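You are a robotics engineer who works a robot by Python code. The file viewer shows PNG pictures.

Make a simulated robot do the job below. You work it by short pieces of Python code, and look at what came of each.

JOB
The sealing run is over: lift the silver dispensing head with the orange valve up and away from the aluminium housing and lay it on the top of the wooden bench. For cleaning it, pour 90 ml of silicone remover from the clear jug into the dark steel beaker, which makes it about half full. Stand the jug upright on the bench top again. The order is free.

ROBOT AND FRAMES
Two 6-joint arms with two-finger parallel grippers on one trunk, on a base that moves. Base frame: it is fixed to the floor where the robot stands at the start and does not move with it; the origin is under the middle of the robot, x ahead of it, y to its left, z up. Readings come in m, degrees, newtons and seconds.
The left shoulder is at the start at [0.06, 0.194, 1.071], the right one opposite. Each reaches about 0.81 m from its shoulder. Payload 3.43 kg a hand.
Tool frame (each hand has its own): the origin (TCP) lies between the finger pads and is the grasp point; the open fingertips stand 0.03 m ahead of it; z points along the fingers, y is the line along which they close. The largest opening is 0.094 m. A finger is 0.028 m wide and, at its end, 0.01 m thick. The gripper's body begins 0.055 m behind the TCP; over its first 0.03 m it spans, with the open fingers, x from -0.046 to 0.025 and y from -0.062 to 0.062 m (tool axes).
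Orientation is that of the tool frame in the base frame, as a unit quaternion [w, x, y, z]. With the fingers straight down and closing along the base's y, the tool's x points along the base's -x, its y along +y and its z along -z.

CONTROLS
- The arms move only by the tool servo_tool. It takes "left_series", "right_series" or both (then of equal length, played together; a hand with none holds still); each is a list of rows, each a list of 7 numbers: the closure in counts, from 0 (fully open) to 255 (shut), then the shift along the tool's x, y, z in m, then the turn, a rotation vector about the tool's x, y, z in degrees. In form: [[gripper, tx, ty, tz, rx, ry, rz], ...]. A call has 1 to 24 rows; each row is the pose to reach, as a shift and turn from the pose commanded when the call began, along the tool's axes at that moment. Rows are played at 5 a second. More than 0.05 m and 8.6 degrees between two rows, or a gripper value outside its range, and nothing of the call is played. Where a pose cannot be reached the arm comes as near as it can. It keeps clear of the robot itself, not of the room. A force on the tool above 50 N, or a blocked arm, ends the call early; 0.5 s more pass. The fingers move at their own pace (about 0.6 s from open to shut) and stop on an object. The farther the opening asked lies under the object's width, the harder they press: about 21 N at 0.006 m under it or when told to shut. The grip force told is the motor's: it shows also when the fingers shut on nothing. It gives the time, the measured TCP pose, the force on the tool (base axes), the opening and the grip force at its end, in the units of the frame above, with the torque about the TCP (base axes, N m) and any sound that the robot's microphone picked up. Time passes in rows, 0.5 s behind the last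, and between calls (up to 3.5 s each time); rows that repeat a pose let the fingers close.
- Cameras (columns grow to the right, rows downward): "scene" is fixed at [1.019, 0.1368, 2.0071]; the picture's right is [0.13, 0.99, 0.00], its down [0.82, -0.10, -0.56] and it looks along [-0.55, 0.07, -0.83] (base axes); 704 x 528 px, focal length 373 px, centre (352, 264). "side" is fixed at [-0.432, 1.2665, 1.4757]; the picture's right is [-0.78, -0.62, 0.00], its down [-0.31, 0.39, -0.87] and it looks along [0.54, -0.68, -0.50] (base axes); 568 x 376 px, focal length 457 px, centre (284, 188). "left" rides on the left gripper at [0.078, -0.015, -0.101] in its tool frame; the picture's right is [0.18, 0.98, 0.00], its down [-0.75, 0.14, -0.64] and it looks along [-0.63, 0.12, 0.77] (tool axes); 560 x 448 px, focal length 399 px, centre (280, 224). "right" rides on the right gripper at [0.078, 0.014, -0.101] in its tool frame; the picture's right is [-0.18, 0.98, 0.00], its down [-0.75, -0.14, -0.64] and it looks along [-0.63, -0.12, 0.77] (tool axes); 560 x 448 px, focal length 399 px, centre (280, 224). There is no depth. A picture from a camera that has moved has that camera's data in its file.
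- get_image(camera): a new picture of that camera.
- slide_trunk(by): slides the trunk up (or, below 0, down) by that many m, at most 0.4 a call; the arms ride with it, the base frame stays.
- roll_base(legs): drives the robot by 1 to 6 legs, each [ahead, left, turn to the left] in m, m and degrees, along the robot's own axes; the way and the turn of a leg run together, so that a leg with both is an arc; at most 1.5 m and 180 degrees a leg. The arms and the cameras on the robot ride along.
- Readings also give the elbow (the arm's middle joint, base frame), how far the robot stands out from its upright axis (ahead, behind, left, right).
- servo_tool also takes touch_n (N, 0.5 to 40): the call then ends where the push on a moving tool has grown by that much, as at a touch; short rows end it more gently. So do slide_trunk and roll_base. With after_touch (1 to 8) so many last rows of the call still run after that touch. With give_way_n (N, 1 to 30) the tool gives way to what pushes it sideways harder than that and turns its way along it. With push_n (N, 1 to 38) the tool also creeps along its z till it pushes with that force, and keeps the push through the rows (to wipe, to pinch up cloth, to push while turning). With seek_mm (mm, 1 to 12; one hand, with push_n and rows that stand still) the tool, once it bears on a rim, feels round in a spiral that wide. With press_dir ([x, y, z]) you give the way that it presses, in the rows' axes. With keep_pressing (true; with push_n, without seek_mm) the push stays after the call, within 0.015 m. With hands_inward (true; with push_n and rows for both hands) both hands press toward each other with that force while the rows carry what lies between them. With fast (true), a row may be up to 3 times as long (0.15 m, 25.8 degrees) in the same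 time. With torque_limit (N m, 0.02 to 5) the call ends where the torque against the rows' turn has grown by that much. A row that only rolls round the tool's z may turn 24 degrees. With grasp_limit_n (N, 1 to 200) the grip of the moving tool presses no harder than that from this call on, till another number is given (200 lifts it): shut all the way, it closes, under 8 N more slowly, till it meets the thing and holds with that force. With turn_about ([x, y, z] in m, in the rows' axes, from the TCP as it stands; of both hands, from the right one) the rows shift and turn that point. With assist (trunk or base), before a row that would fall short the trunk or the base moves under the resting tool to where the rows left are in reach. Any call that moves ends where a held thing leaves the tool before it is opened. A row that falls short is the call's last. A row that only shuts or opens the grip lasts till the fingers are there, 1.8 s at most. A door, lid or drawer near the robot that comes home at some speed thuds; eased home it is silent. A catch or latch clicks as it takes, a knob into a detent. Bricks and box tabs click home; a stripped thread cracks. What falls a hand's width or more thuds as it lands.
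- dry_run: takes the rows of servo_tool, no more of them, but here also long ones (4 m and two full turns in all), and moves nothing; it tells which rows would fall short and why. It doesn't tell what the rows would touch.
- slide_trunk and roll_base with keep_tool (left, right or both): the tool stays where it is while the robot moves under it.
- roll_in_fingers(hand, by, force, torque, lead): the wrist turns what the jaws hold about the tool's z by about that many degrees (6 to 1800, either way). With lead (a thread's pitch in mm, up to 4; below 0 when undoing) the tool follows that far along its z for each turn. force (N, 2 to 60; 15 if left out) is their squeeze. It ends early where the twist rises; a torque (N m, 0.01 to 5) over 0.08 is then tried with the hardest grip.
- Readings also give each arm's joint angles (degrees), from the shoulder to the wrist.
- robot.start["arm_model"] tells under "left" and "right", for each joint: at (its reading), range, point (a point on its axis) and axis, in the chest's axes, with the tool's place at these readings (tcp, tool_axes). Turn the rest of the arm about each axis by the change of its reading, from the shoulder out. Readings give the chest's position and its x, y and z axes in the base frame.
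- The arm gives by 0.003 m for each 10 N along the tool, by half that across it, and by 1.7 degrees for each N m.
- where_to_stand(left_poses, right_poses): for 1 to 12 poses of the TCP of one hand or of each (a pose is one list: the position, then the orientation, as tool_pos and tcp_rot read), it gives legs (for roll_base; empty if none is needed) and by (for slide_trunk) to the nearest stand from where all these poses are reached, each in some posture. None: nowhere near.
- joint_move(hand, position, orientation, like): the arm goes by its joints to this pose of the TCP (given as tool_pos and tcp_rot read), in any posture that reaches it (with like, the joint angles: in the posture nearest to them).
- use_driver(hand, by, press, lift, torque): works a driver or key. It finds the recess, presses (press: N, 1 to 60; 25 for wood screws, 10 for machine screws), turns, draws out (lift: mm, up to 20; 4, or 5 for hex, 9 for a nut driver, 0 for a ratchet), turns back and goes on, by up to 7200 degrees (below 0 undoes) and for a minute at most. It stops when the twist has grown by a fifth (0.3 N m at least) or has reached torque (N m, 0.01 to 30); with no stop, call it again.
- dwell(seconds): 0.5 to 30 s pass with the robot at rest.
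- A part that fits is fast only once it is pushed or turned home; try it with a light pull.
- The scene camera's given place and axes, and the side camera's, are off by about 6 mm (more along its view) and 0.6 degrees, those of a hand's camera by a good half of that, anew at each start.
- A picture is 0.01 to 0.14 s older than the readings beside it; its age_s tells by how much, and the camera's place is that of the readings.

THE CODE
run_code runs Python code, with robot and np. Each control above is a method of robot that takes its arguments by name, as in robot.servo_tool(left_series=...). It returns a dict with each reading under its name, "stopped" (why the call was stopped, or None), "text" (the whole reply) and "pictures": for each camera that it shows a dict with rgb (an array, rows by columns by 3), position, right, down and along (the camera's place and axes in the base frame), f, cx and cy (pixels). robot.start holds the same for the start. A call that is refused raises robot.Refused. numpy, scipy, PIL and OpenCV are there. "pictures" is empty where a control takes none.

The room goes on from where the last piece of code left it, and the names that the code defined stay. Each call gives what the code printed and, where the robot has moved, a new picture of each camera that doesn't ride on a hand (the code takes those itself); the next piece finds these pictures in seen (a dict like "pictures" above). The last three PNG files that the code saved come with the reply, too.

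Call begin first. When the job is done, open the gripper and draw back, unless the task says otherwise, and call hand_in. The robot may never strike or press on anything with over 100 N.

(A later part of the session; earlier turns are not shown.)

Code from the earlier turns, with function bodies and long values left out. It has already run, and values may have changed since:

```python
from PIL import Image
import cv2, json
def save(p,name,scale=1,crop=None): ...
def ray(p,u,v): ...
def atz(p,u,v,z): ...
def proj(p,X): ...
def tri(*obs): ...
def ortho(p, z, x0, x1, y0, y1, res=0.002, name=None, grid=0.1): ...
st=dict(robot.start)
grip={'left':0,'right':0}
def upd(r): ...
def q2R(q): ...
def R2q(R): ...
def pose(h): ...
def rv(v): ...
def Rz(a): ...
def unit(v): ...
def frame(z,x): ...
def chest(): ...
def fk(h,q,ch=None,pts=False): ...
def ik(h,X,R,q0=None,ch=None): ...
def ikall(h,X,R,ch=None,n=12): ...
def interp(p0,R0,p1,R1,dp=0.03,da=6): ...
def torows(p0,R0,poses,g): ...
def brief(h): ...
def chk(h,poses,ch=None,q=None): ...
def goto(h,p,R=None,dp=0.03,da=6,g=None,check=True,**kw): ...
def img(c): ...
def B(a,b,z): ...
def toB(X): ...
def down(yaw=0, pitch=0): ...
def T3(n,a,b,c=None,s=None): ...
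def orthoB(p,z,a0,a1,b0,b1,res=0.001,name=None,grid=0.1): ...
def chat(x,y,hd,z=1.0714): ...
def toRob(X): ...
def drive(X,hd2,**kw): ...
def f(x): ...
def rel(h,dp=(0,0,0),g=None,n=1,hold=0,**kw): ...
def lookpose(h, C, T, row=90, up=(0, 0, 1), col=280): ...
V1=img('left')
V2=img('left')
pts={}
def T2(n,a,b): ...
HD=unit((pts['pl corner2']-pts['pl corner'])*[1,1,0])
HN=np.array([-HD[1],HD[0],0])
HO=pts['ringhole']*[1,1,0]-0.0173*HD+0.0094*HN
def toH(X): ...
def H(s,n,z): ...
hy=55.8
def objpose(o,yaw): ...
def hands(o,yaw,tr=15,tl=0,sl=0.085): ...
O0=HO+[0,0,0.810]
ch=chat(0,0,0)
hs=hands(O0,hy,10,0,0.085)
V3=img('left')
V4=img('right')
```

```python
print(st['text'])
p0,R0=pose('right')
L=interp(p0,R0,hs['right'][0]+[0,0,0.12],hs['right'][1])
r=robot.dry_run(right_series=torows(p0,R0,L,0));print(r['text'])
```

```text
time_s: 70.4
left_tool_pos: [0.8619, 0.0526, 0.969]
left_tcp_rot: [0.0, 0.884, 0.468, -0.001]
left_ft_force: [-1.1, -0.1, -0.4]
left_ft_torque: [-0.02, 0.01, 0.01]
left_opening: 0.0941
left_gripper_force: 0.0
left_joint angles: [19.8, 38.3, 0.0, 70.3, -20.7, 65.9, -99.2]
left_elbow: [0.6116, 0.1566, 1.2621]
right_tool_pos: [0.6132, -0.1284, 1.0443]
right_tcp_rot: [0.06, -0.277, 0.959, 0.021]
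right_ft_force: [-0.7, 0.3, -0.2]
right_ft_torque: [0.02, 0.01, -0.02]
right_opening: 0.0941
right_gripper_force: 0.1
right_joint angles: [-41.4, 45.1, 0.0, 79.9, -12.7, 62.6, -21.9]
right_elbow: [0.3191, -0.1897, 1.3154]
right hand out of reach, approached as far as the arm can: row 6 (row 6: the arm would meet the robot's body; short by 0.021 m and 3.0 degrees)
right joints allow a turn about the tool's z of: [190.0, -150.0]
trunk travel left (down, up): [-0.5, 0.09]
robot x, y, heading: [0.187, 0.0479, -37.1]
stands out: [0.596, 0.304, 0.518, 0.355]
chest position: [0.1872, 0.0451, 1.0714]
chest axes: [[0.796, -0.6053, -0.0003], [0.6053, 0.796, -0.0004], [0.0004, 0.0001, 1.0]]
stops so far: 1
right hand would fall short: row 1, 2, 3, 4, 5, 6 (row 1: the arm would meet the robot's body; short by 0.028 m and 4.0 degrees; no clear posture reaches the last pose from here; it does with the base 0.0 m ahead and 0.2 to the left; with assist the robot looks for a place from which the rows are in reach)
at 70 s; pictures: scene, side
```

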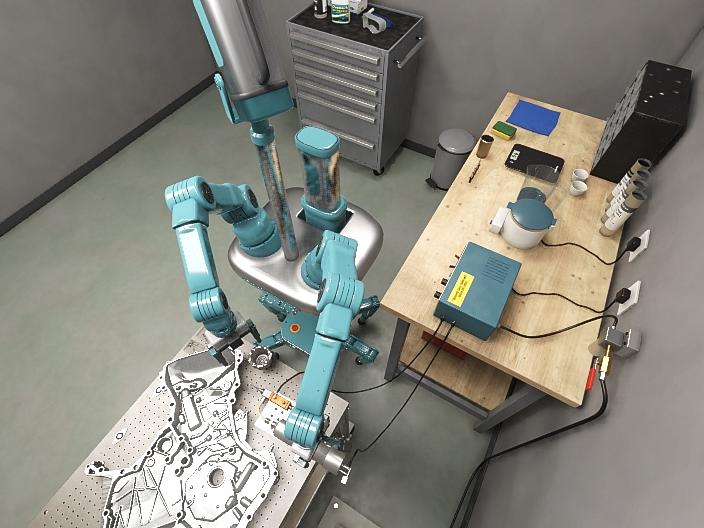

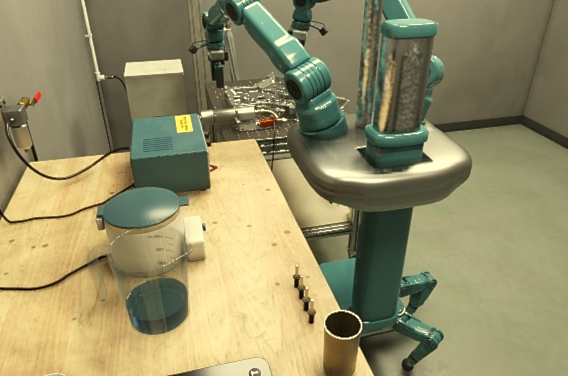

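```python
def pl(p,R): return [float(a) for a in p]+R2q(R)
for tr in(10,25):
    hs=hands(O0,hy,tr,0,0.085)
    r=robot.where_to_stand(left_poses=[pl(hs['left'][0]+[0,0,dz],hs['left'][1]) for dz in(0,0.1)],right_poses=[pl(hs['right'][0]+[0,0,dz],hs['right'][1]) for dz in(0,0.1)]);print(r['text'])
def dry(h,p,R):
    p0,R0=pose(h)
    r=robot.dry_run(**{h+'_series':torows(p0,R0,[(p,R)],grip[h])});return r['text']
q=np.array(st['right_joint angles'])
for j1,j2 in[(-41,45),(-45,45),(-41,55),(-41,70),(-41,85),(-36,85),(-30,85),(-25,85),(-36,60),(-48,30)]:
    qq=q.copy();qq[0]=j1;qq[1]=j2;qq[3]=80-(j2-45)*0.9
    print(j1,j2,dry('right',*fk('right',qq))[:200])
```

```text
legs: None
by: None
legs: None
by: None
-41 45 every row is in reach
-45 45 right hand would fall short: row 1 (row 1: the arm would meet the robot's body; short by 0.03 m and 4.0 degrees; no clear posture reaches the last pose from here; it does with the base 0.071 m ahead a
-41 55 right hand would fall short: row 1 (row 1: the arm would meet the robot's body; short by 0.054 m and 2.0 degrees; no clear posture reaches the last pose from here; it does with the base 0.071 m ahead 
-41 70 right hand would fall short: row 1 (row 1: the arm would meet the robot's body; short by 0.14 m and 3.0 degrees; no clear posture reaches the last pose from here; it does with the base 0.0 m ahead and
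-41 85 right hand would fall short: row 1 (row 1: the arm would meet the robot's body; short by 0.226 m and 4.0 degrees; no clear posture reaches the last pose from here; it does with the base 0.0 m ahead an
-36 85 right hand would fall short: row 1 (row 1: the arm would meet the robot's body; short by 0.23 m and 6.0 degrees; no clear posture reaches the last pose from here; it does with the base 0.0 m ahead and
-30 85 right hand would fall short: row 1 (row 1: the arm would meet the robot's body; short by 0.245 m and 12.0 degrees; no clear posture reaches the last pose from here; it does with the base 0.071 m ahead
-25 85 every row is in reach
-36 60 right hand would fall short: row 1 (row 1: the arm would meet the robot's body; short by 0.094 m and 6.0 degrees; no clear posture reaches the last pose from here; it does with the base 0.071 m ahead 
-48 30 every row is in reach
at 70 s; pictures: scene, side
```

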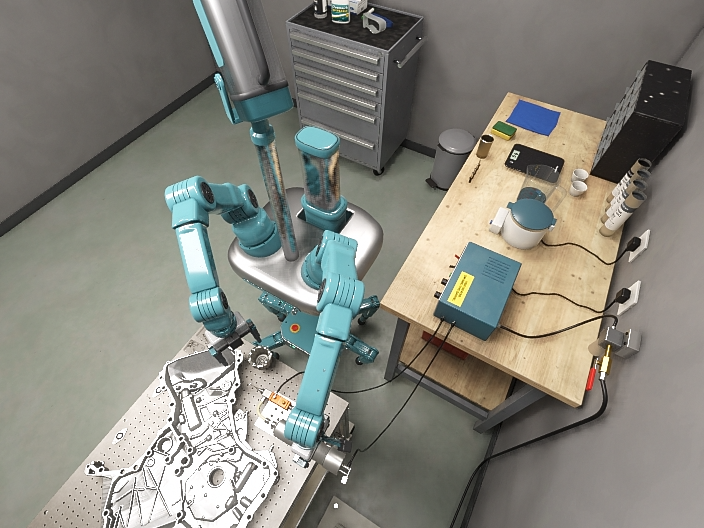

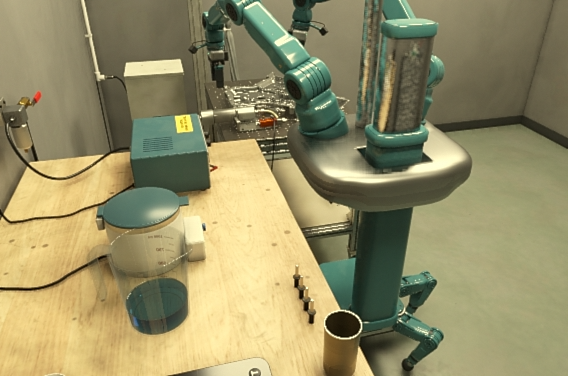

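```python
goto('left',[0.62,0.30,1.20],down(-60,0))
c,C=chest()
for j1,j2 in[(-41,45),(-45,45),(-41,55),(-41,85),(-36,85),(-30,85),(-25,85),(-36,60),(-48,30),(-55,30),(-60,15)]:
    qq=q.copy();qq[0]=j1;qq[1]=j2;qq[3]=80-(j2-45)*0.9
    X,R,L=fk('right',qq,pts=True)
    print(j1,j2,(C.T@(X-c)).round(3),(C.T@(L[5]-c)).round(3),(C.T@(L[3]-c)).round(3),dry('right',X,R)[:110])
```

```text
left t 74.6 pos [0.6237, 0.3014, 1.1997] F [0.4, 0.2, -0.6] T [-0.02, -0.01, 0.0] open 0.0941 gf 0.1 q [46.8, -19.6, 0.0, 97.1, -13.7, 87.6, -70.7] stop None
-41 45 [ 0.446  0.116 -0.027] [0.438 0.091 0.176] [ 0.249 -0.109  0.245] every row is in reach
-45 45 [ 0.425  0.141 -0.018] [0.414 0.115 0.185] [ 0.237 -0.097  0.249] right hand would fall short: row 1 (row 1: the arm would meet the robot's body; short by 0.03 m and 4.0 degree
-41 55 [ 0.465  0.149 -0.069] [0.46  0.126 0.135] [ 0.272 -0.074  0.208] right hand would fall short: row 1 (row 1: the arm would meet the robot's body; short by 0.055 m and 2.0 degre
-41 85 [ 0.481  0.221 -0.226] [ 0.484  0.205 -0.021] [0.302 0.006 0.065] right hand would fall short: row 1 (row 1: the arm would meet the robot's body; short by 0.226 m and 4.0 degre
-36 85 [ 0.507  0.185 -0.239] [ 0.514  0.169 -0.034] [ 0.319 -0.015  0.058] right hand would fall short: row 1 (row 1: the arm would meet the robot's body; short by 0.23 m and 6.0 degree
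-30 85 [ 0.533  0.14  -0.255] [ 0.546  0.123 -0.051] [ 0.338 -0.041  0.048] right hand would fall short: row 1 (row 1: the arm would meet the robot's body; short by 0.246 m and 12.0 degr
-25 85 [ 0.551  0.101 -0.27 ] [ 0.569  0.082 -0.066] [ 0.351 -0.065  0.04 ] every row is in reach
-36 60 [ 0.497  0.129 -0.105] [0.497 0.108 0.099] [ 0.297 -0.077  0.18 ] right hand would fall short: row 1 (row 1: the arm would meet the robot's body; short by 0.094 m and 6.0 degre
-48 30 [0.374 0.1   0.035] [0.357 0.07  0.237] [ 0.187 -0.151  0.291] every row is in reach
-55 30 [0.336 0.134 0.048] [0.315 0.102 0.249] [ 0.169 -0.137  0.296] right hand would fall short: row 1 (row 1: the arm would meet the robot's body; short by 0.132 m and 14.0 degr
-60 15 [0.274 0.087 0.08 ] [0.247 0.048 0.279] [ 0.118 -0.202  0.315] every row is in reach
at 75 s; pictures: scene, side
```

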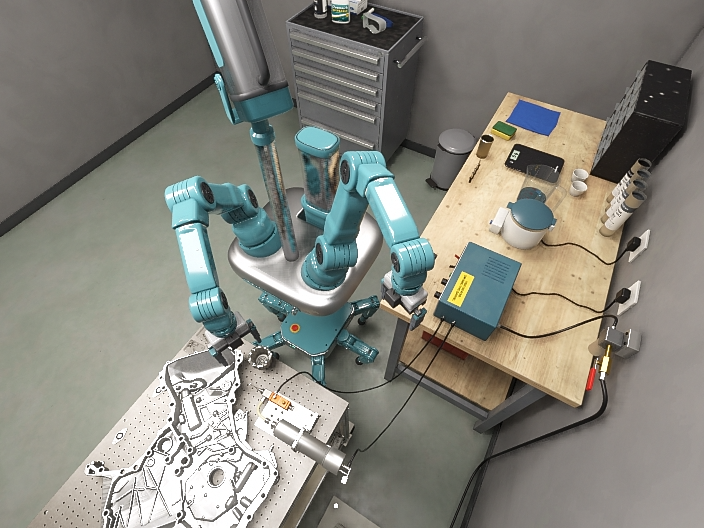

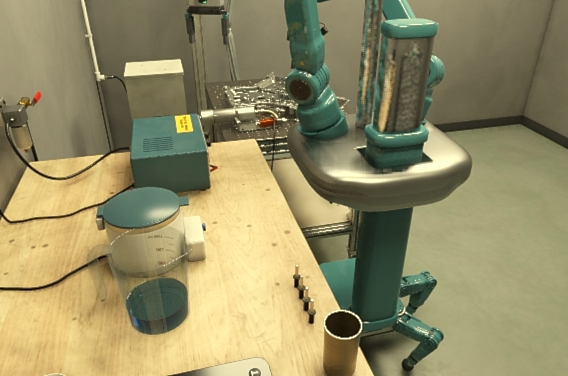

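```python
c,C=chest()
for y in(0.11,0.125,0.14,0.18,0.23):
    print(y,[ (tr,dry('right',c+C@[0.47,y,-0.15],down(55.8,tr))[:12]) for tr in(0,10,20,30,40)])
for (a,b,hd) in[(0.08,-0.35,-20),(0.08,-0.35,-24),(0.09,-0.34,-20),(0.09,-0.33,-15)]:
    X=B(a,b,0);ch=chat(X[0],X[1],hd)
    for tr,tl,sl in((10,0,0.085),(10,0,0.06)):
        hs=hands(O0,hy,tr,tl,sl)
        print(a,b,hd,(ch[1].T@(hs['right'][0]-ch[0])).round(3),{h:[q.round(0).tolist() for q in ikall(h,*hs[h],ch,2)][:1] for h in hs})
```

```text
0.11 [(0, 'right hand w'), (10, 'every row is'), (20, 'every row is'), (30, 'every row is'), (40, 'every row is')]
0.125 [(0, 'right hand w'), (10, 'every row is'), (20, 'every row is'), (30, 'every row is'), (40, 'every row is')]
0.14 [(0, 'right hand w'), (10, 'right hand w'), (20, 'every row is'), (30, 'every row is'), (40, 'every row is')]
0.18 [(0, 'right hand w'), (10, 'right hand w'), (20, 'right hand w'), (30, 'every row is'), (40, 'every row is')]
0.23 [(0, 'right hand w'), (10, 'right hand w'), (20, 'right hand w'), (30, 'right hand w'), (40, 'right hand w')]
0.08 -0.35 -20 [ 0.536  0.064 -0.259] {'right': [[-22.0, 70.0, 0.0, 74.0, -17.0, 39.0, -41.0]], 'left': [[4.0, 74.0, 0.0, 43.0, -23.0, 63.0, -97.0]]}
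0.08 -0.35 -20 [ 0.536  0.064 -0.259] {'right': [[-22.0, 70.0, 0.0, 74.0, -17.0, 39.0, -41.0]], 'left': [[1.0, 73.0, 0.0, 47.0, -23.0, 61.0, -94.0]]}
0.08 -0.35 -24 [ 0.53   0.101 -0.259] {'right': [[-26.0, 73.0, 0.0, 69.0, -15.0, 42.0, -43.0]], 'left': [[8.0, 69.0, 0.0, 52.0, -23.0, 59.0, -96.0]]}
0.08 -0.35 -24 [ 0.53   0.101 -0.259] {'right': [[-26.0, 73.0, 0.0, 69.0, -15.0, 42.0, -43.0]], 'left': [[6.0, 68.0, 0.0, 55.0, -24.0, 57.0, -92.0]]}
0.09 -0.34 -20 [ 0.542  0.051 -0.259] {'right': [[-21.0, 69.0, 0.0, 74.0, -17.0, 39.0, -42.0]], 'left': [[2.0, 77.0, 0.0, 38.0, -22.0, 66.0, -97.0]]}
0.09 -0.34 -20 [ 0.542  0.051 -0.259] {'right': [[-21.0, 69.0, 0.0, 74.0, -17.0, 39.0, -42.0]], 'left': [[0.0, 76.0, 0.0, 43.0, -23.0, 63.0, -94.0]]}
0.09 -0.33 -15 [ 0.541 -0.005 -0.259] {'right': [[-15.0, 64.0, 0.0, 83.0, -20.0, 35.0, -40.0]], 'left': [[-4.0, 91.0, 0.0, 13.0, -20.0, 78.0, -101.0]]}
0.09 -0.33 -15 [ 0.541 -0.005 -0.259] {'right': [[-15.0, 64.0, 0.0, 83.0, -20.0, 35.0, -40.0]], 'left': [[-6.0, 85.0, 0.0, 28.0, -21.0, 71.0, -96.0]]}
at 75 s; pictures: scene, side
```

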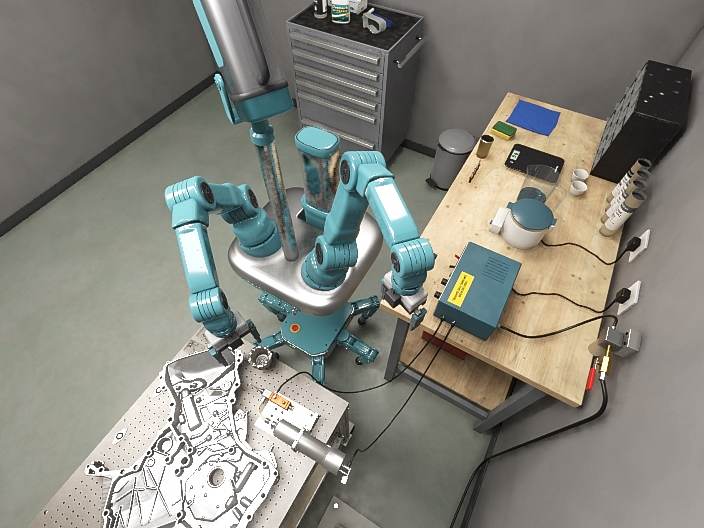

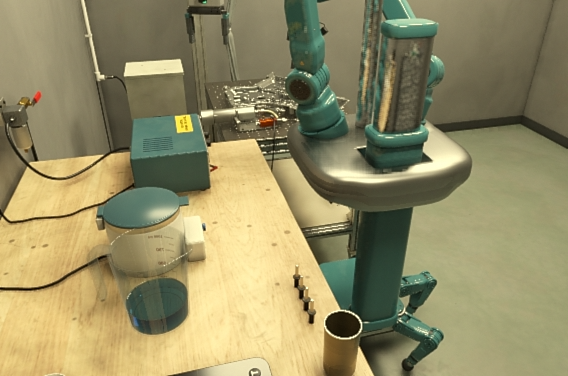

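```python
r=drive(B(0.082,-0.358,0),-23)
hs=hands(O0,hy,10,0,0.08)
goto('right',hs['right'][0]+[0,0,0.10],hs['right'][1])
goto('left',[0.75,0.12,1.08],down(-90,0))
goto('left',hs['left'][0]+[0,0,0.11],hs['left'][1])
V3=img('left');V4=img('right');save(V3,'a.png',1.8);save(V4,'b.png',1.8)
print(st['text'])
```

```text
None [0.1833, 0.0657, -23.1] [ 0.0782 -0.358   0.    ]
right t 79.3 pos [0.7106, -0.0498, 0.9112] F [0.0, 0.3, 0.3] T [-0.01, -0.01, -0.02] open 0.0941 gf 0.0 q [-28.9, 63.3, 0.0, 68.7, -12.5, 51.9, -42.2] stop None
left t 83.2 pos [0.7512, 0.1208, 1.0816] F [-0.5, -0.3, -0.3] T [-0.02, 0.01, -0.03] open 0.0941 gf 0.0 q [-0.3, 24.3, 0.0, 82.4, -21.0, 74.4, -60.9] stop None
left t 85.3 pos [0.8558, 0.0489, 0.9193] F [-0.3, 0.0, -0.4] T [0.03, -0.03, 0.01] open 0.0941 gf 0.0 q [3.2, 60.0, 0.0, 49.7, -20.9, 70.5, -97.5] stop None
time_s: 85.3
left_tool_pos: [0.8558, 0.0489, 0.9193]
left_tcp_rot: [0.002, 0.885, 0.466, -0.001]
left_ft_force: [-0.3, 0.0, -0.4]
left_ft_torque: [0.03, -0.03, 0.01]
left_opening: 0.0941
left_gripper_force: 0.0
left_joint angles: [3.2, 60.0, 0.0, 49.7, -20.9, 70.5, -97.5]
left_elbow: [0.6072, 0.1623, 1.1868]
right_tool_pos: [0.712, -0.0495, 0.9101]
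right_tcp_rot: [0.078, -0.466, 0.88, 0.041]
right_ft_force: [-1.0, -0.8, 0.3]
right_ft_torque: [0.0, 0.01, 0.01]
right_opening: 0.0941
right_gripper_force: 0.1
right_joint angles: [-28.9, 63.3, 0.0, 68.6, -12.5, 52.0, -42.2]
right_elbow: [0.4427, -0.1464, 1.2254]
left joints allow a turn about the tool's z of: [70.0, -270.0]
trunk travel left (down, up): [-0.5, 0.09]
robot x, y, heading: [0.1833, 0.0658, -23.1]
stands out: [0.693, 0.311, 0.356, 0.354]
chest position: [0.1816, 0.0663, 1.0713]
chest axes: [[0.9207, -0.3903, 0.0003], [0.3903, 0.9207, 0.0], [-0.0003, 0.0001, 1.0]]
stops so far: 1
at 85 s; pictures: scene, side, a.png, b.png
```

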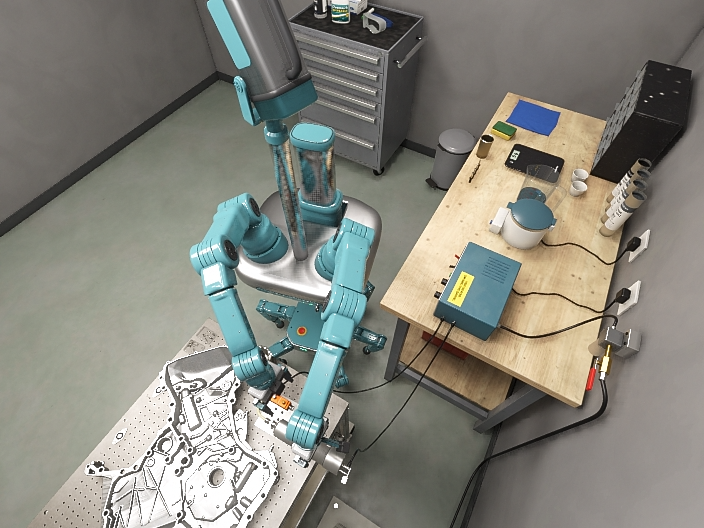

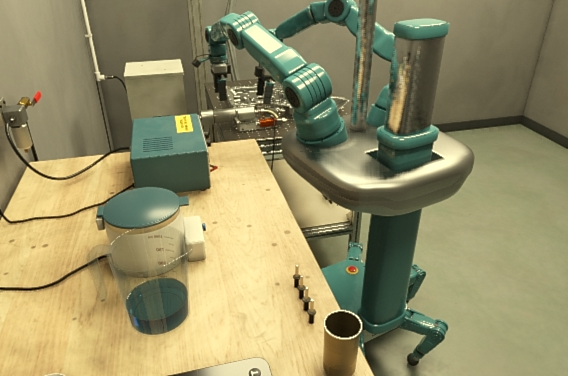

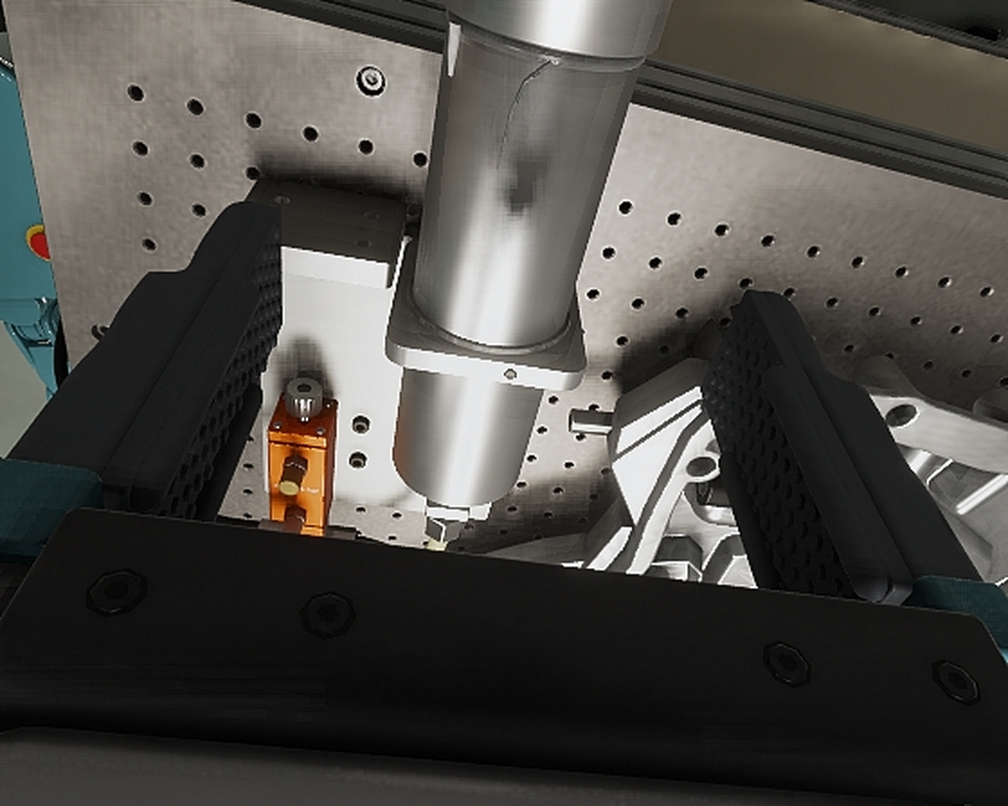

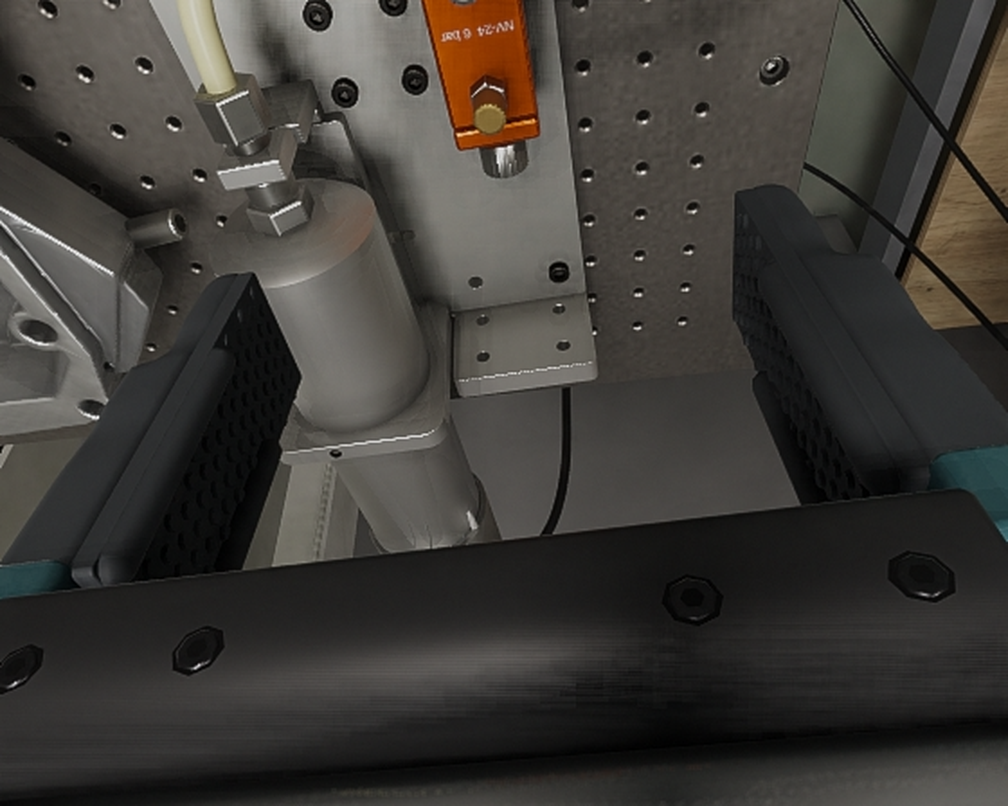

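```python
print('L ringhole',toH(atz(V3,510/1.8,374/1.8,0.844)),'brass',toH(atz(V3,290/1.8,487/1.8,0.8155)))
print('L barrel edges',[toH(atz(V3,u/1.8,v/1.8,0.81)) for u,v in[(440,80),(634,90),(419,270),(582,290)]])
print('R brass',toH(atz(V4,490/1.8,116/1.8,0.8155)),toH(atz(V4,458/1.8,148/1.8,0.7995)),toH(atz(V4,539/1.8,136/1.8,0.7995)),toH(atz(V4,335/1.8,453/1.8,0.844)))
```

```text
L ringhole [ 0.0215 -0.0135  0.844 ] brass [-0.0745  0.0602  0.8155]
L barrel edges [array([0.0929, 0.0195, 0.81  ]), array([ 0.1   , -0.0339,  0.81  ]), array([0.0327, 0.0189, 0.81  ]), array([ 0.035 , -0.0358,  0.81  ])]
R brass [-0.0842  0.0652  0.8155] [-0.0678  0.0526  0.7995] [-0.0669  0.0769  0.7995] [ 0.0127 -0.0102  0.844 ]
at 85 s; pictures: none, as the robot has not moved
```

```python
RR=hs['right'][1];RL=hs['left'][1]
goto('right',H(-0.090,0.065,0.865),RR,g=130)
goto('right',H(-0.090,0.065,0.808),RR,dp=0.008,touch_n=4)
goto('left',H(0.078,-0.004,0.88),RL,g=20)
goto('left',H(0.078,-0.004,0.811),RL,dp=0.01,touch_n=5)
V3=img('left');V4=img('right');save(V3,'a.png',1.8);save(V4,'b.png',1.8)
```

```text
right t 86.2 pos [0.7078, -0.0552, 0.8653] F [0.2, -0.7, -0.8] T [0.01, -0.01, 0.03] open 0.0456 gf 0.1 q [-26.9, 66.8, 0.0, 70.7, -13.7, 46.3, -42.4] stop None
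right t 89.0 pos [0.7116, -0.055, 0.808] F [0.1, 0.0, 0.4] T [0.0, 0.0, 0.0] open 0.0456 gf 0.0 q [-25.0, 73.5, 0.0, 68.6, -15.2, 41.5, -42.4] stop None
left t 89.9 pos [0.8609, 0.0459, 0.8807] F [0.0, -0.1, 0.6] T [-0.01, -0.01, -0.01] open 0.0872 gf 0.1 q [4.3, 64.6, 0.0, 47.7, -21.9, 67.8, -97.3] stop None
left t 93.3 pos [0.8627, 0.0445, 0.8104] F [-0.3, 0.0, 0.7] T [0.01, -0.02, 0.03] open 0.0872 gf 0.0 q [6.5, 72.0, 0.0, 45.7, -22.9, 62.0, -97.0] stop None
at 93 s; pictures: scene, side, a.png, b.png
```

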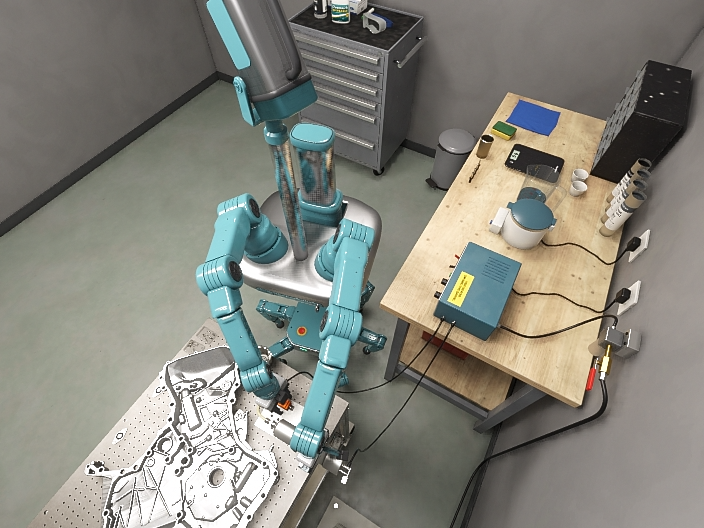

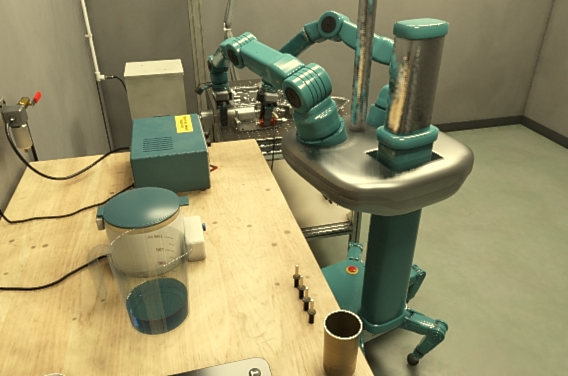

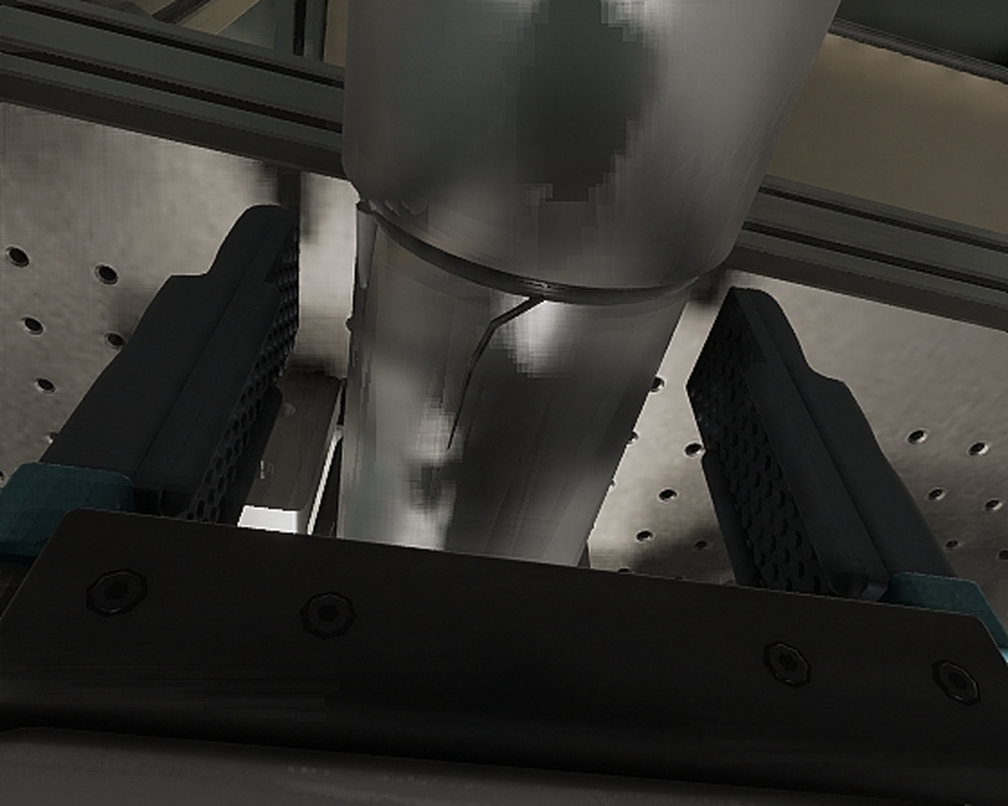

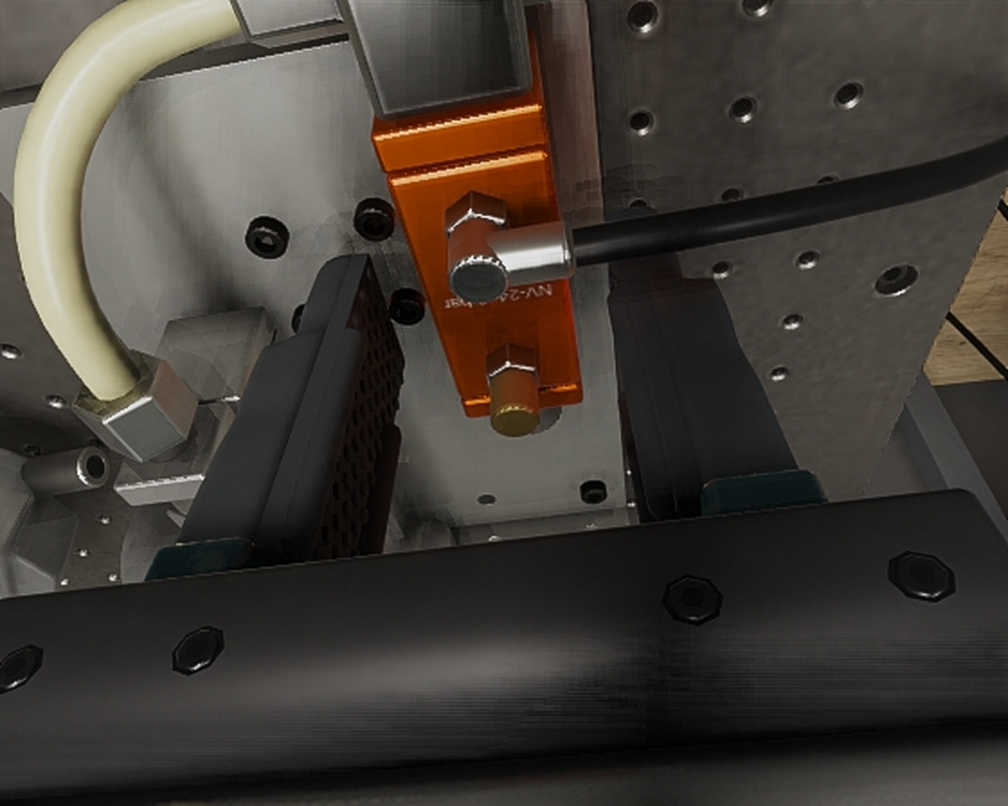

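```python
pL,RL_=pose('left');pR,RR_=pose('right')
eL=[RL_.T@(atz(V3,u/1.8,v/1.8,0.813)-pL) for u,v in[(352,300),(668,350),(338,520),(583,555)]];print(eL)
eR=[RR_.T@(atz(V4,u/1.8,v/1.8,0.7995)-pR) for u,v in[(392,183),(549,153),(464,402),(579,385)]];print(eR)
def both(dl,dr,n=1,hold=0,gl=None,gr=None,**kw):
    if gl is not None: grip['left']=gl
    if gr is not None: grip['right']=gr
    ser={}
    for h,d in(('left',dl),('right',dr)):
        dd=pose(h)[1].T@np.array(d,float)
        ser[h+'_series']=[[grip[h]]+[float(a) for a in dd*min(k,n)/n]+[0,0,0] for k in range(1,n+1+hold)]
    r=upd(robot.servo_tool(**ser,**kw));brief('left');brief('right')
    if hold>=2: print('mean',st['left_mean force'],st['right_mean force'])
    if r['stopped'] or 'sound' in r['text'] or 'reach' in r['text']: print(r['text'])
    return r
```

```text
[array([ 0.0124, -0.0269, -0.0025]), array([ 0.0124,  0.0263, -0.0026]), array([-0.042 , -0.0271, -0.0027]), array([-0.0436,  0.026 , -0.0028])]
[array([ 0.0364, -0.0099,  0.0022]), array([0.0366, 0.014 , 0.0022]), array([-0.015 , -0.0107,  0.0114]), array([-0.0149,  0.0131,  0.0114])]
at 93 s; pictures: none, as the robot has not moved
```

```python
both(-0.005*HD+[0,0,-0.002],RR_@[0,0.0015,0]+[0,0,0.001],hold=2)
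both([0,0,0],[0,0,0],hold=4,gl=255,gr=255)
A0,A1=img('left'),img('right')
both([0,0,0.014],[0,0,0.013],n=5,hold=6)
A2,A3=img('left'),img('right')
r=upd(robot.dwell(seconds=3));print(st['left_mean force'],st['right_mean force']);brief('left');brief('right')
A4,A5=img('left'),img('right')
Image.fromarray(np.vstack([np.hstack([a['rgb'][:320],b['rgb'][:320]]) for a,b in((A0,A1),(A2,A3),(A4,A5))])).save('a.png')
```

```text
left t 93.9 pos [0.8591, 0.0394, 0.8087] F [-0.5, -0.4, 0.4] T [-0.03, 0.0, -0.01] open 0.0872 gf 0.0 q [6.2, 72.0, 0.0, 46.5, -23.1, 61.4, -96.4] stop None
right t 93.9 pos [0.7101, -0.0536, 0.8099] F [0.5, 0.4, 0.2] T [-0.03, 0.01, 0.0] open 0.0456 gf 0.0 q [-25.1, 73.3, 0.0, 69.0, -15.2, 41.3, -42.3] stop None
mean [-0.69, -0.31, 0.49] [-0.6, 0.26, 0.36]
left t 95.3 pos [0.8586, 0.0413, 0.8091] F [-4.7, 1.8, -1.0] T [-0.02, -0.08, -0.29] open 0.0574 gf 20.3 q [6.3, 71.5, 0.0, 47.5, -23.0, 60.7, -96.4] stop None
right t 95.3 pos [0.7103, -0.0538, 0.8098] F [1.7, -0.1, 0.3] T [-0.12, 0.33, -0.26] open 0.0258 gf 21.2 q [-25.2, 73.4, 0.0, 68.8, -15.6, 41.5, -41.5] stop None
mean [-3.16, 1.18, 0.48] [1.0, -0.06, 0.01]
left t 97.6 pos [0.859, 0.042, 0.82] F [-2.5, 2.4, -5.1] T [-0.01, 0.12, -0.32] open 0.0535 gf 21.0 q [5.9, 70.3, 0.0, 47.7, -22.8, 62.2, -96.6] stop None
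right t 97.6 pos [0.7103, -0.0533, 0.8182] F [1.4, -1.9, -10.7] T [-0.05, 0.29, -0.3] open 0.0258 gf 20.9 q [-25.6, 72.5, 0.0, 68.8, -15.2, 43.1, -41.4] stop None
mean [-2.49, 2.88, -5.14] [2.33, -2.73, -9.98]
[-2.1, 2.87, -5.27] [2.25, -2.69, -9.95]
left t 100.6 pos [0.8591, 0.042, 0.8197] F [-2.3, 3.1, -5.1] T [0.01, 0.16, -0.31] open 0.0535 gf 20.8 q [5.9, 70.4, 0.0, 47.7, -22.8, 62.2, -96.6] stop None
right t 100.6 pos [0.7104, -0.0533, 0.818] F [2.4, -2.3, -8.4] T [0.02, 0.26, -0.31] open 0.0258 gf 20.8 q [-25.6, 72.5, 0.0, 68.8, -15.2, 43.0, -41.4] stop None
at 101 s; pictures: scene, side, a.png
```

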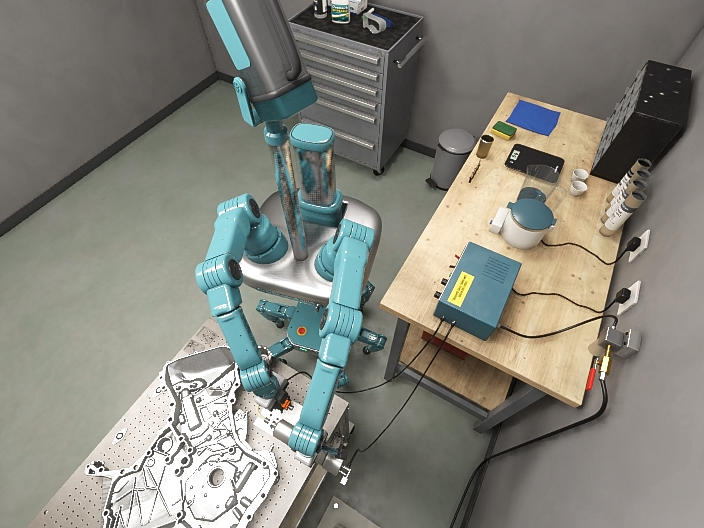

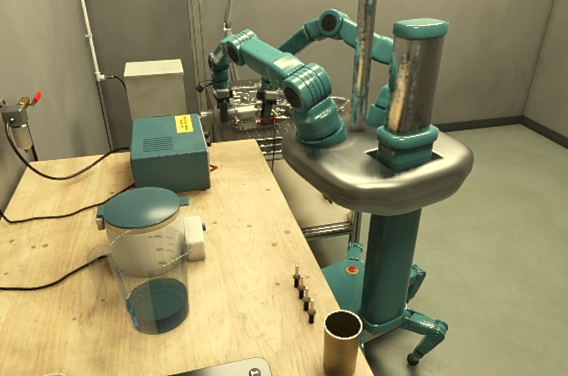

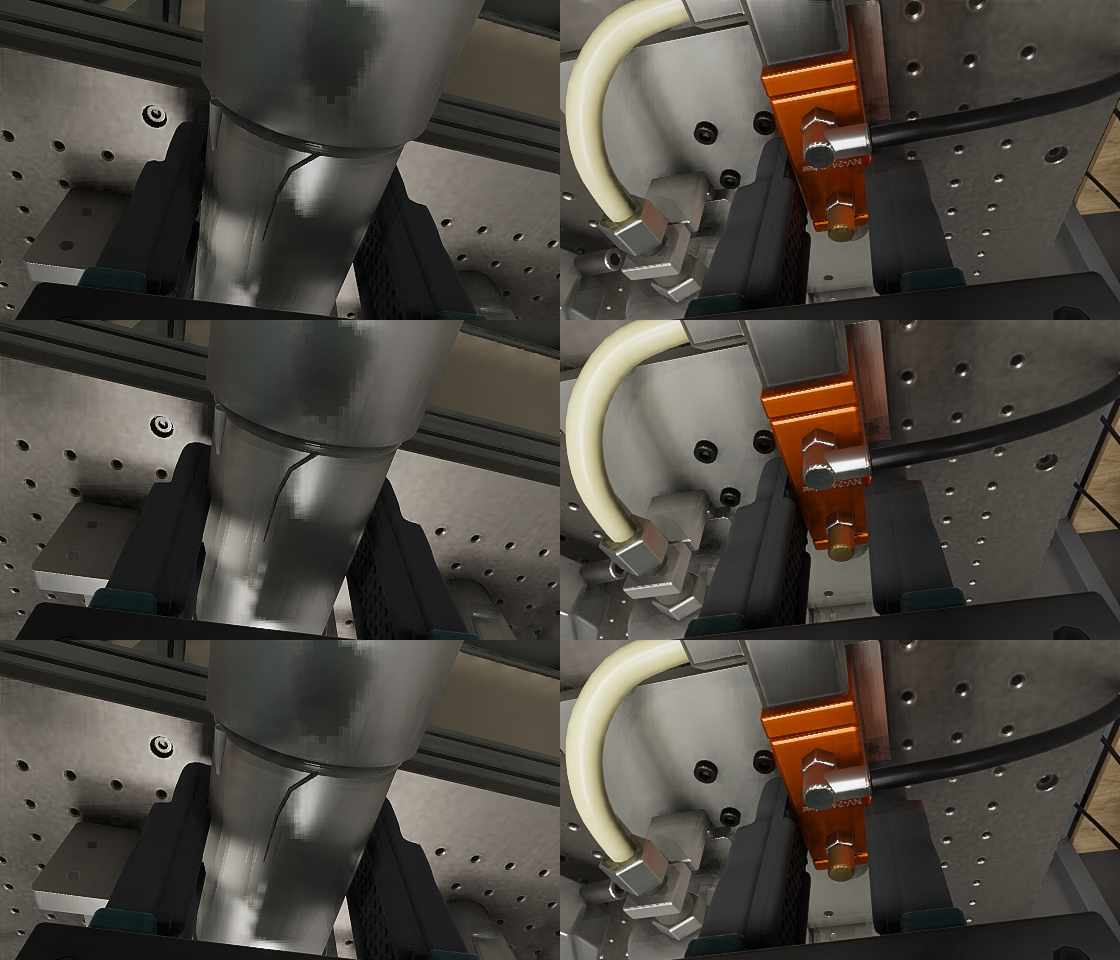

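```python
both([0,0,0.041],[0,0,0.04],n=10,hold=5)
A2,A3=img('left'),img('right')
r=upd(robot.dwell(seconds=5));print(st['left_mean force'],st['right_mean force']);brief('left');brief('right')
A6,A7=img('left'),img('right')
Image.fromarray(np.vstack([np.hstack([a['rgb'][:320],b['rgb'][:320]]) for a,b in((A4,A5),(A2,A3),(A6,A7))])).save('a.png')
```

```text
left t 103.7 pos [0.8586, 0.0412, 0.8599] F [-4.9, 0.9, -5.2] T [-0.01, 0.15, -0.32] open 0.0536 gf 21.1 q [4.5, 66.2, 0.0, 48.4, -22.0, 65.9, -96.8] stop None
right t 103.7 pos [0.7107, -0.0551, 0.8602] F [4.4, -1.4, -10.7] T [-0.1, 0.28, -0.28] open 0.0258 gf 20.3 q [-27.0, 67.6, 0.0, 69.8, -14.2, 47.0, -41.6] stop None
mean [-3.32, 1.86, -5.09] [3.12, -1.5, -10.25]
[-3.7, 1.73, -4.88] [3.52, -1.58, -10.35]
left t 108.7 pos [0.8584, 0.0412, 0.8601] F [-2.9, 1.5, -4.9] T [-0.02, 0.17, -0.33] open 0.0536 gf 21.0 q [4.5, 66.2, 0.0, 48.4, -22.0, 65.9, -96.8] stop None
right t 108.7 pos [0.7105, -0.055, 0.8604] F [3.7, -1.1, -10.4] T [-0.08, 0.3, -0.27] open 0.0258 gf 21.0 q [-27.0, 67.6, 0.0, 69.9, -14.2, 47.0, -41.6] stop None
at 109 s; pictures: scene, side, a.png
```

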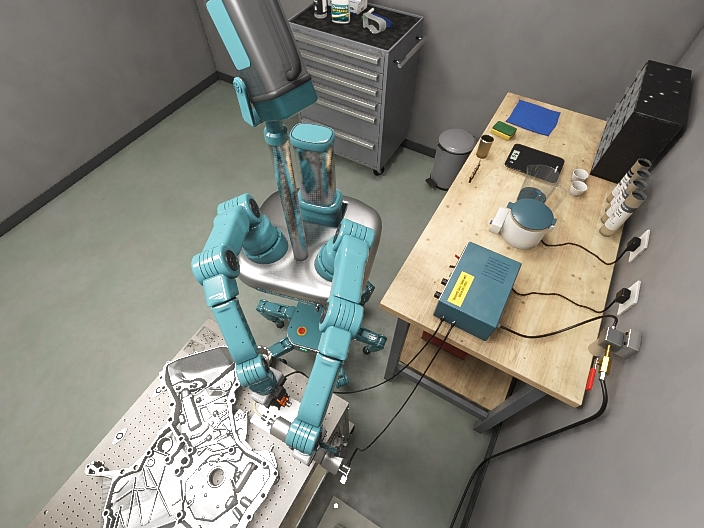

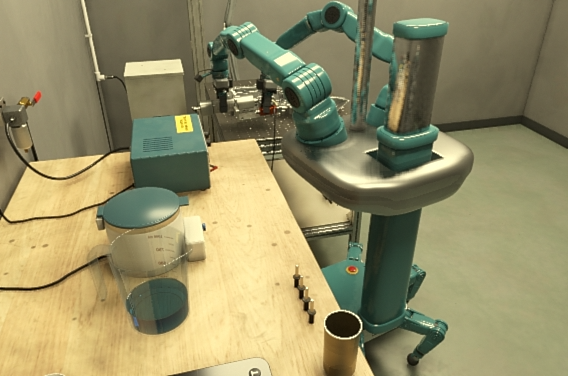

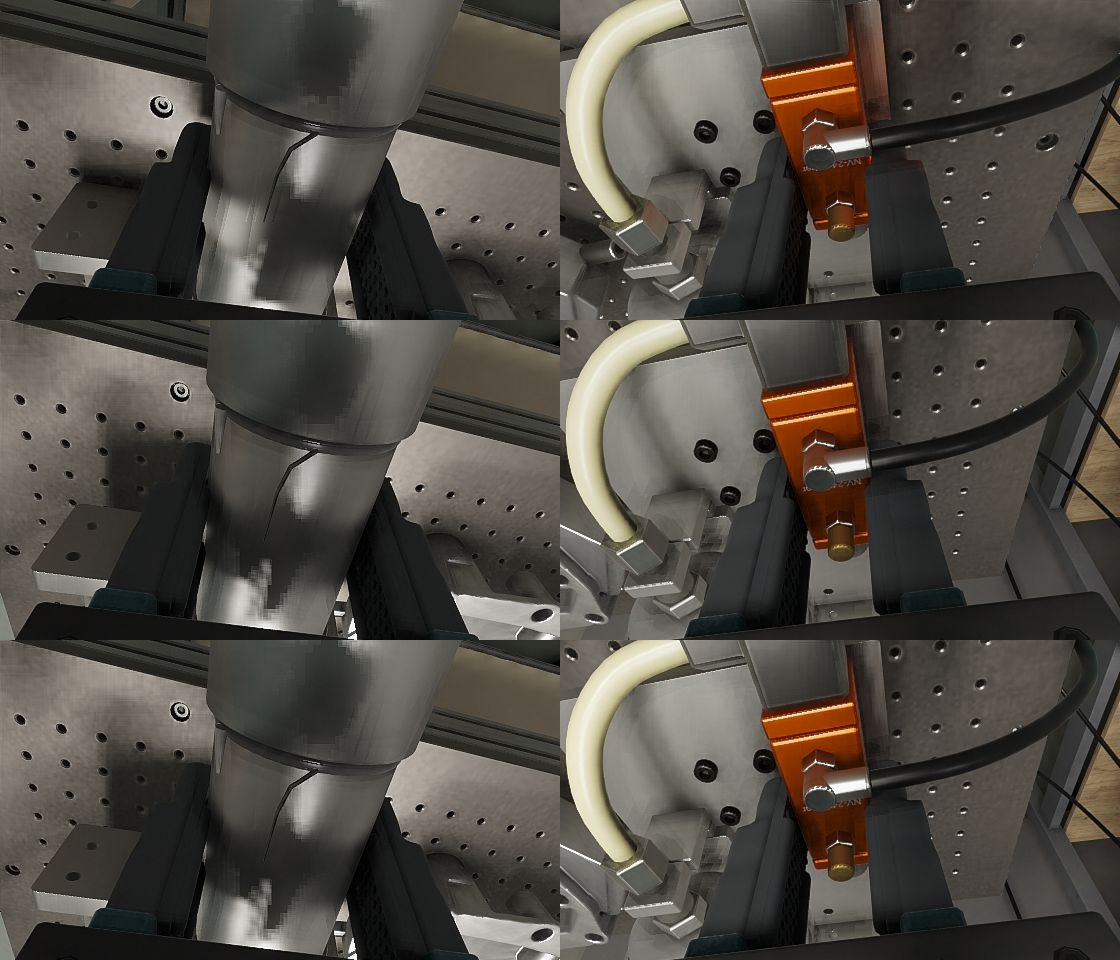

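```python
def slip():
    a,b=img('left'),img('right');o=[]
    for ref,cur,(x0,y0,x1,y1) in((A6,a,(270,110,370,170)),(A7,b,(225,110,300,245))):
        t=cv2.cvtColor(ref['rgb'][y0:y1,x0:x1],cv2.COLOR_RGB2GRAY);im=cv2.cvtColor(cur['rgb'][max(0,y0-40):y1+40,x0-40:x1+40],cv2.COLOR_RGB2GRAY)
        m=cv2.matchTemplate(im,t,cv2.TM_CCOEFF_NORMED);_,v,_,l=cv2.minMaxLoc(m);o.append((l[0]-40,l[1]-min(40,y0),round(v,2)))
    Image.fromarray(np.hstack([a['rgb'],b['rgb']])).save('a.png');print('slip px',o);return o
r=upd(robot.slide_trunk(by=0.085));brief('left');brief('right');slip()
both([0,0,0.06],[0,0,0.06],n=12,hold=4);slip()
```

```text
left t 110.4 pos [0.8596, 0.0406, 0.9447] F [-3.6, 1.6, -5.5] T [0.03, 0.12, -0.36] open 0.0536 gf 21.0 q [4.5, 66.2, 0.0, 48.5, -22.1, 65.9, -96.8] stop None
right t 110.4 pos [0.7112, -0.0551, 0.9457] F [4.1, -2.0, -10.5] T [-0.04, 0.28, -0.27] open 0.0258 gf 21.1 q [-27.0, 67.5, 0.0, 69.9, -14.1, 47.0, -41.6] stop None
slip px [(0, 0, 0.98), (0, 0, 0.99)]
left t 113.9 pos [0.8583, 0.0414, 1.0058] F [-3.1, 2.2, -4.9] T [0.04, 0.09, -0.32] open 0.0536 gf 21.4 q [2.4, 61.0, 0.0, 47.5, -21.2, 72.2, -97.2] stop None
right t 113.9 pos [0.7105, -0.0547, 1.0057] F [2.5, -1.3, -9.4] T [-0.05, 0.26, -0.26] open 0.0258 gf 20.7 q [-29.0, 61.7, 0.0, 69.1, -12.6, 53.6, -41.9] stop None
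mean [-2.59, 1.81, -5.45] [2.66, -1.89, -9.6]
slip px [(0, -1, 0.98), (0, 0, 0.98)]
at 114 s; pictures: scene, side, a.png
```

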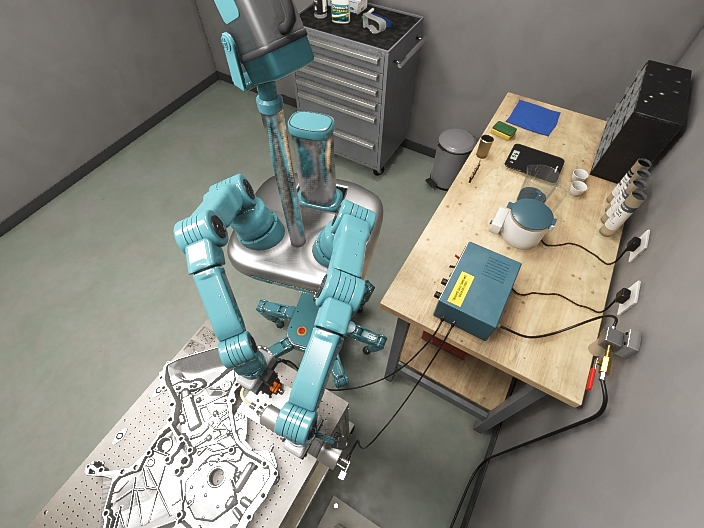

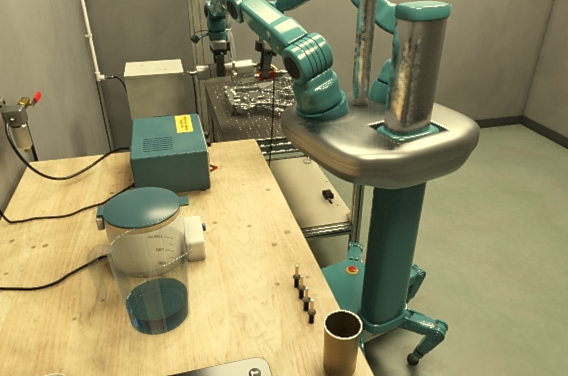

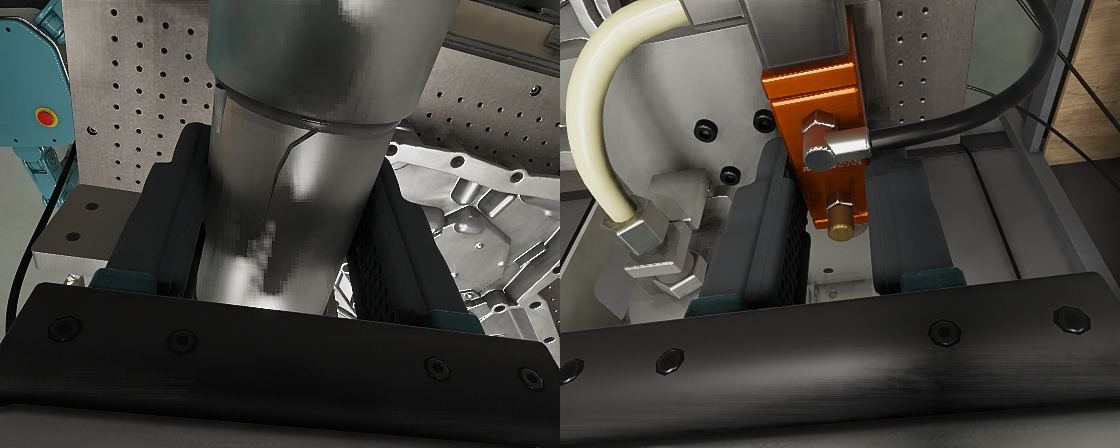

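```python
def rigid(t,th=0,piv=None,n=20,hold=3,rotv=None,**kw):
    ser={};t=np.array(t,float);w=np.array([0,0,th],float) if rotv is None else np.array(rotv,float)
    if piv is None: piv=(pose('left')[0]+pose('right')[0])/2
    for h in('left','right'):
        p0,R0=pose(h);L=[]
        for k in range(1,n+1+hold):
            s=min(k,n)/n;s=0.5-0.5*np.cos(np.pi*s);Q=rv(w*s)
            L.append((piv+t*s+Q@(p0-piv),Q@R0))
        ser[h+'_series']=torows(p0,R0,L,grip[h])
    d=robot.dry_run(**ser)
    if 'every row' not in d['text']: print(d['text']);return
    r=upd(robot.servo_tool(**ser,**kw));brief('left');brief('right')
    if hold>=2 and 'left_mean force' in r: print('mean',st['left_mean force'],st['right_mean force'])
    if r['stopped'] or 'sound' in r['text'] or 'reach' in r['text']: print(r['text'])
    return r
def headpose():
    pL,RL_=pose('left');pR,RR_=pose('right')
    v=pL-pR;yaw=np.degrees(np.arctan2(v[1],v[0]))+23.0
    return pL-Rz(yaw)@[0.072,0,0],yaw
print(headpose())
x,y,hd=st['robot x, y, heading']
o,yaw=headpose();tgt=np.array([x,y,0])+Rz(hd)@[0.46,0.0,1.085]
rigid((tgt-o)/2,(hd+90-yaw)/2,o);slip()
o,yaw=headpose()
rigid((tgt-o),(hd+90-yaw),o);slip()
```

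```text
(array([ 0.8181, -0.0183,  1.0058]), np.float64(56.03204235128677))
left t 118.6 pos [0.7474, -0.0041, 1.0456] F [-2.6, 2.3, -6.2] T [0.01, 0.05, -0.35] open 0.0532 gf 20.7 q [-8.1, 42.9, 0.0, 82.1, -23.0, 60.1, -75.8] stop None
right t 118.6 pos [0.6074, -0.1135, 1.0463] F [2.2, -2.1, -8.3] T [0.0, 0.19, -0.26] open 0.0258 gf 21.5 q [-24.6, 39.3, 0.0, 100.2, -13.9, 44.9, -49.1] stop None
mean [-2.47, 2.14, -6.65] [2.48, -2.36, -9.04]
slip px [(0, -2, 0.89), (0, 0, 0.94)]
left t 124.2 pos [0.635, -0.0509, 1.0861] F [-0.9, 3.2, -6.2] T [0.03, -0.1, -0.51] open 0.0532 gf 21.1 q [-22.1, 33.1, 0.0, 99.1, -22.0, 57.8, -54.9] stop None
right t 124.2 pos [0.5087, -0.1737, 1.0862] F [2.1, -3.4, -7.9] T [0.02, 0.33, -0.2] open 0.0258 gf 21.1 q [-17.9, 19.1, 0.0, 119.3, -13.7, 45.8, -61.6] stop None
mean [-1.72, 2.87, -6.76] [1.94, -3.24, -8.6]
slip px [(1, -3, 0.76), (0, 0, 0.94)]
at 125 s; pictures: scene, side, a.png
```

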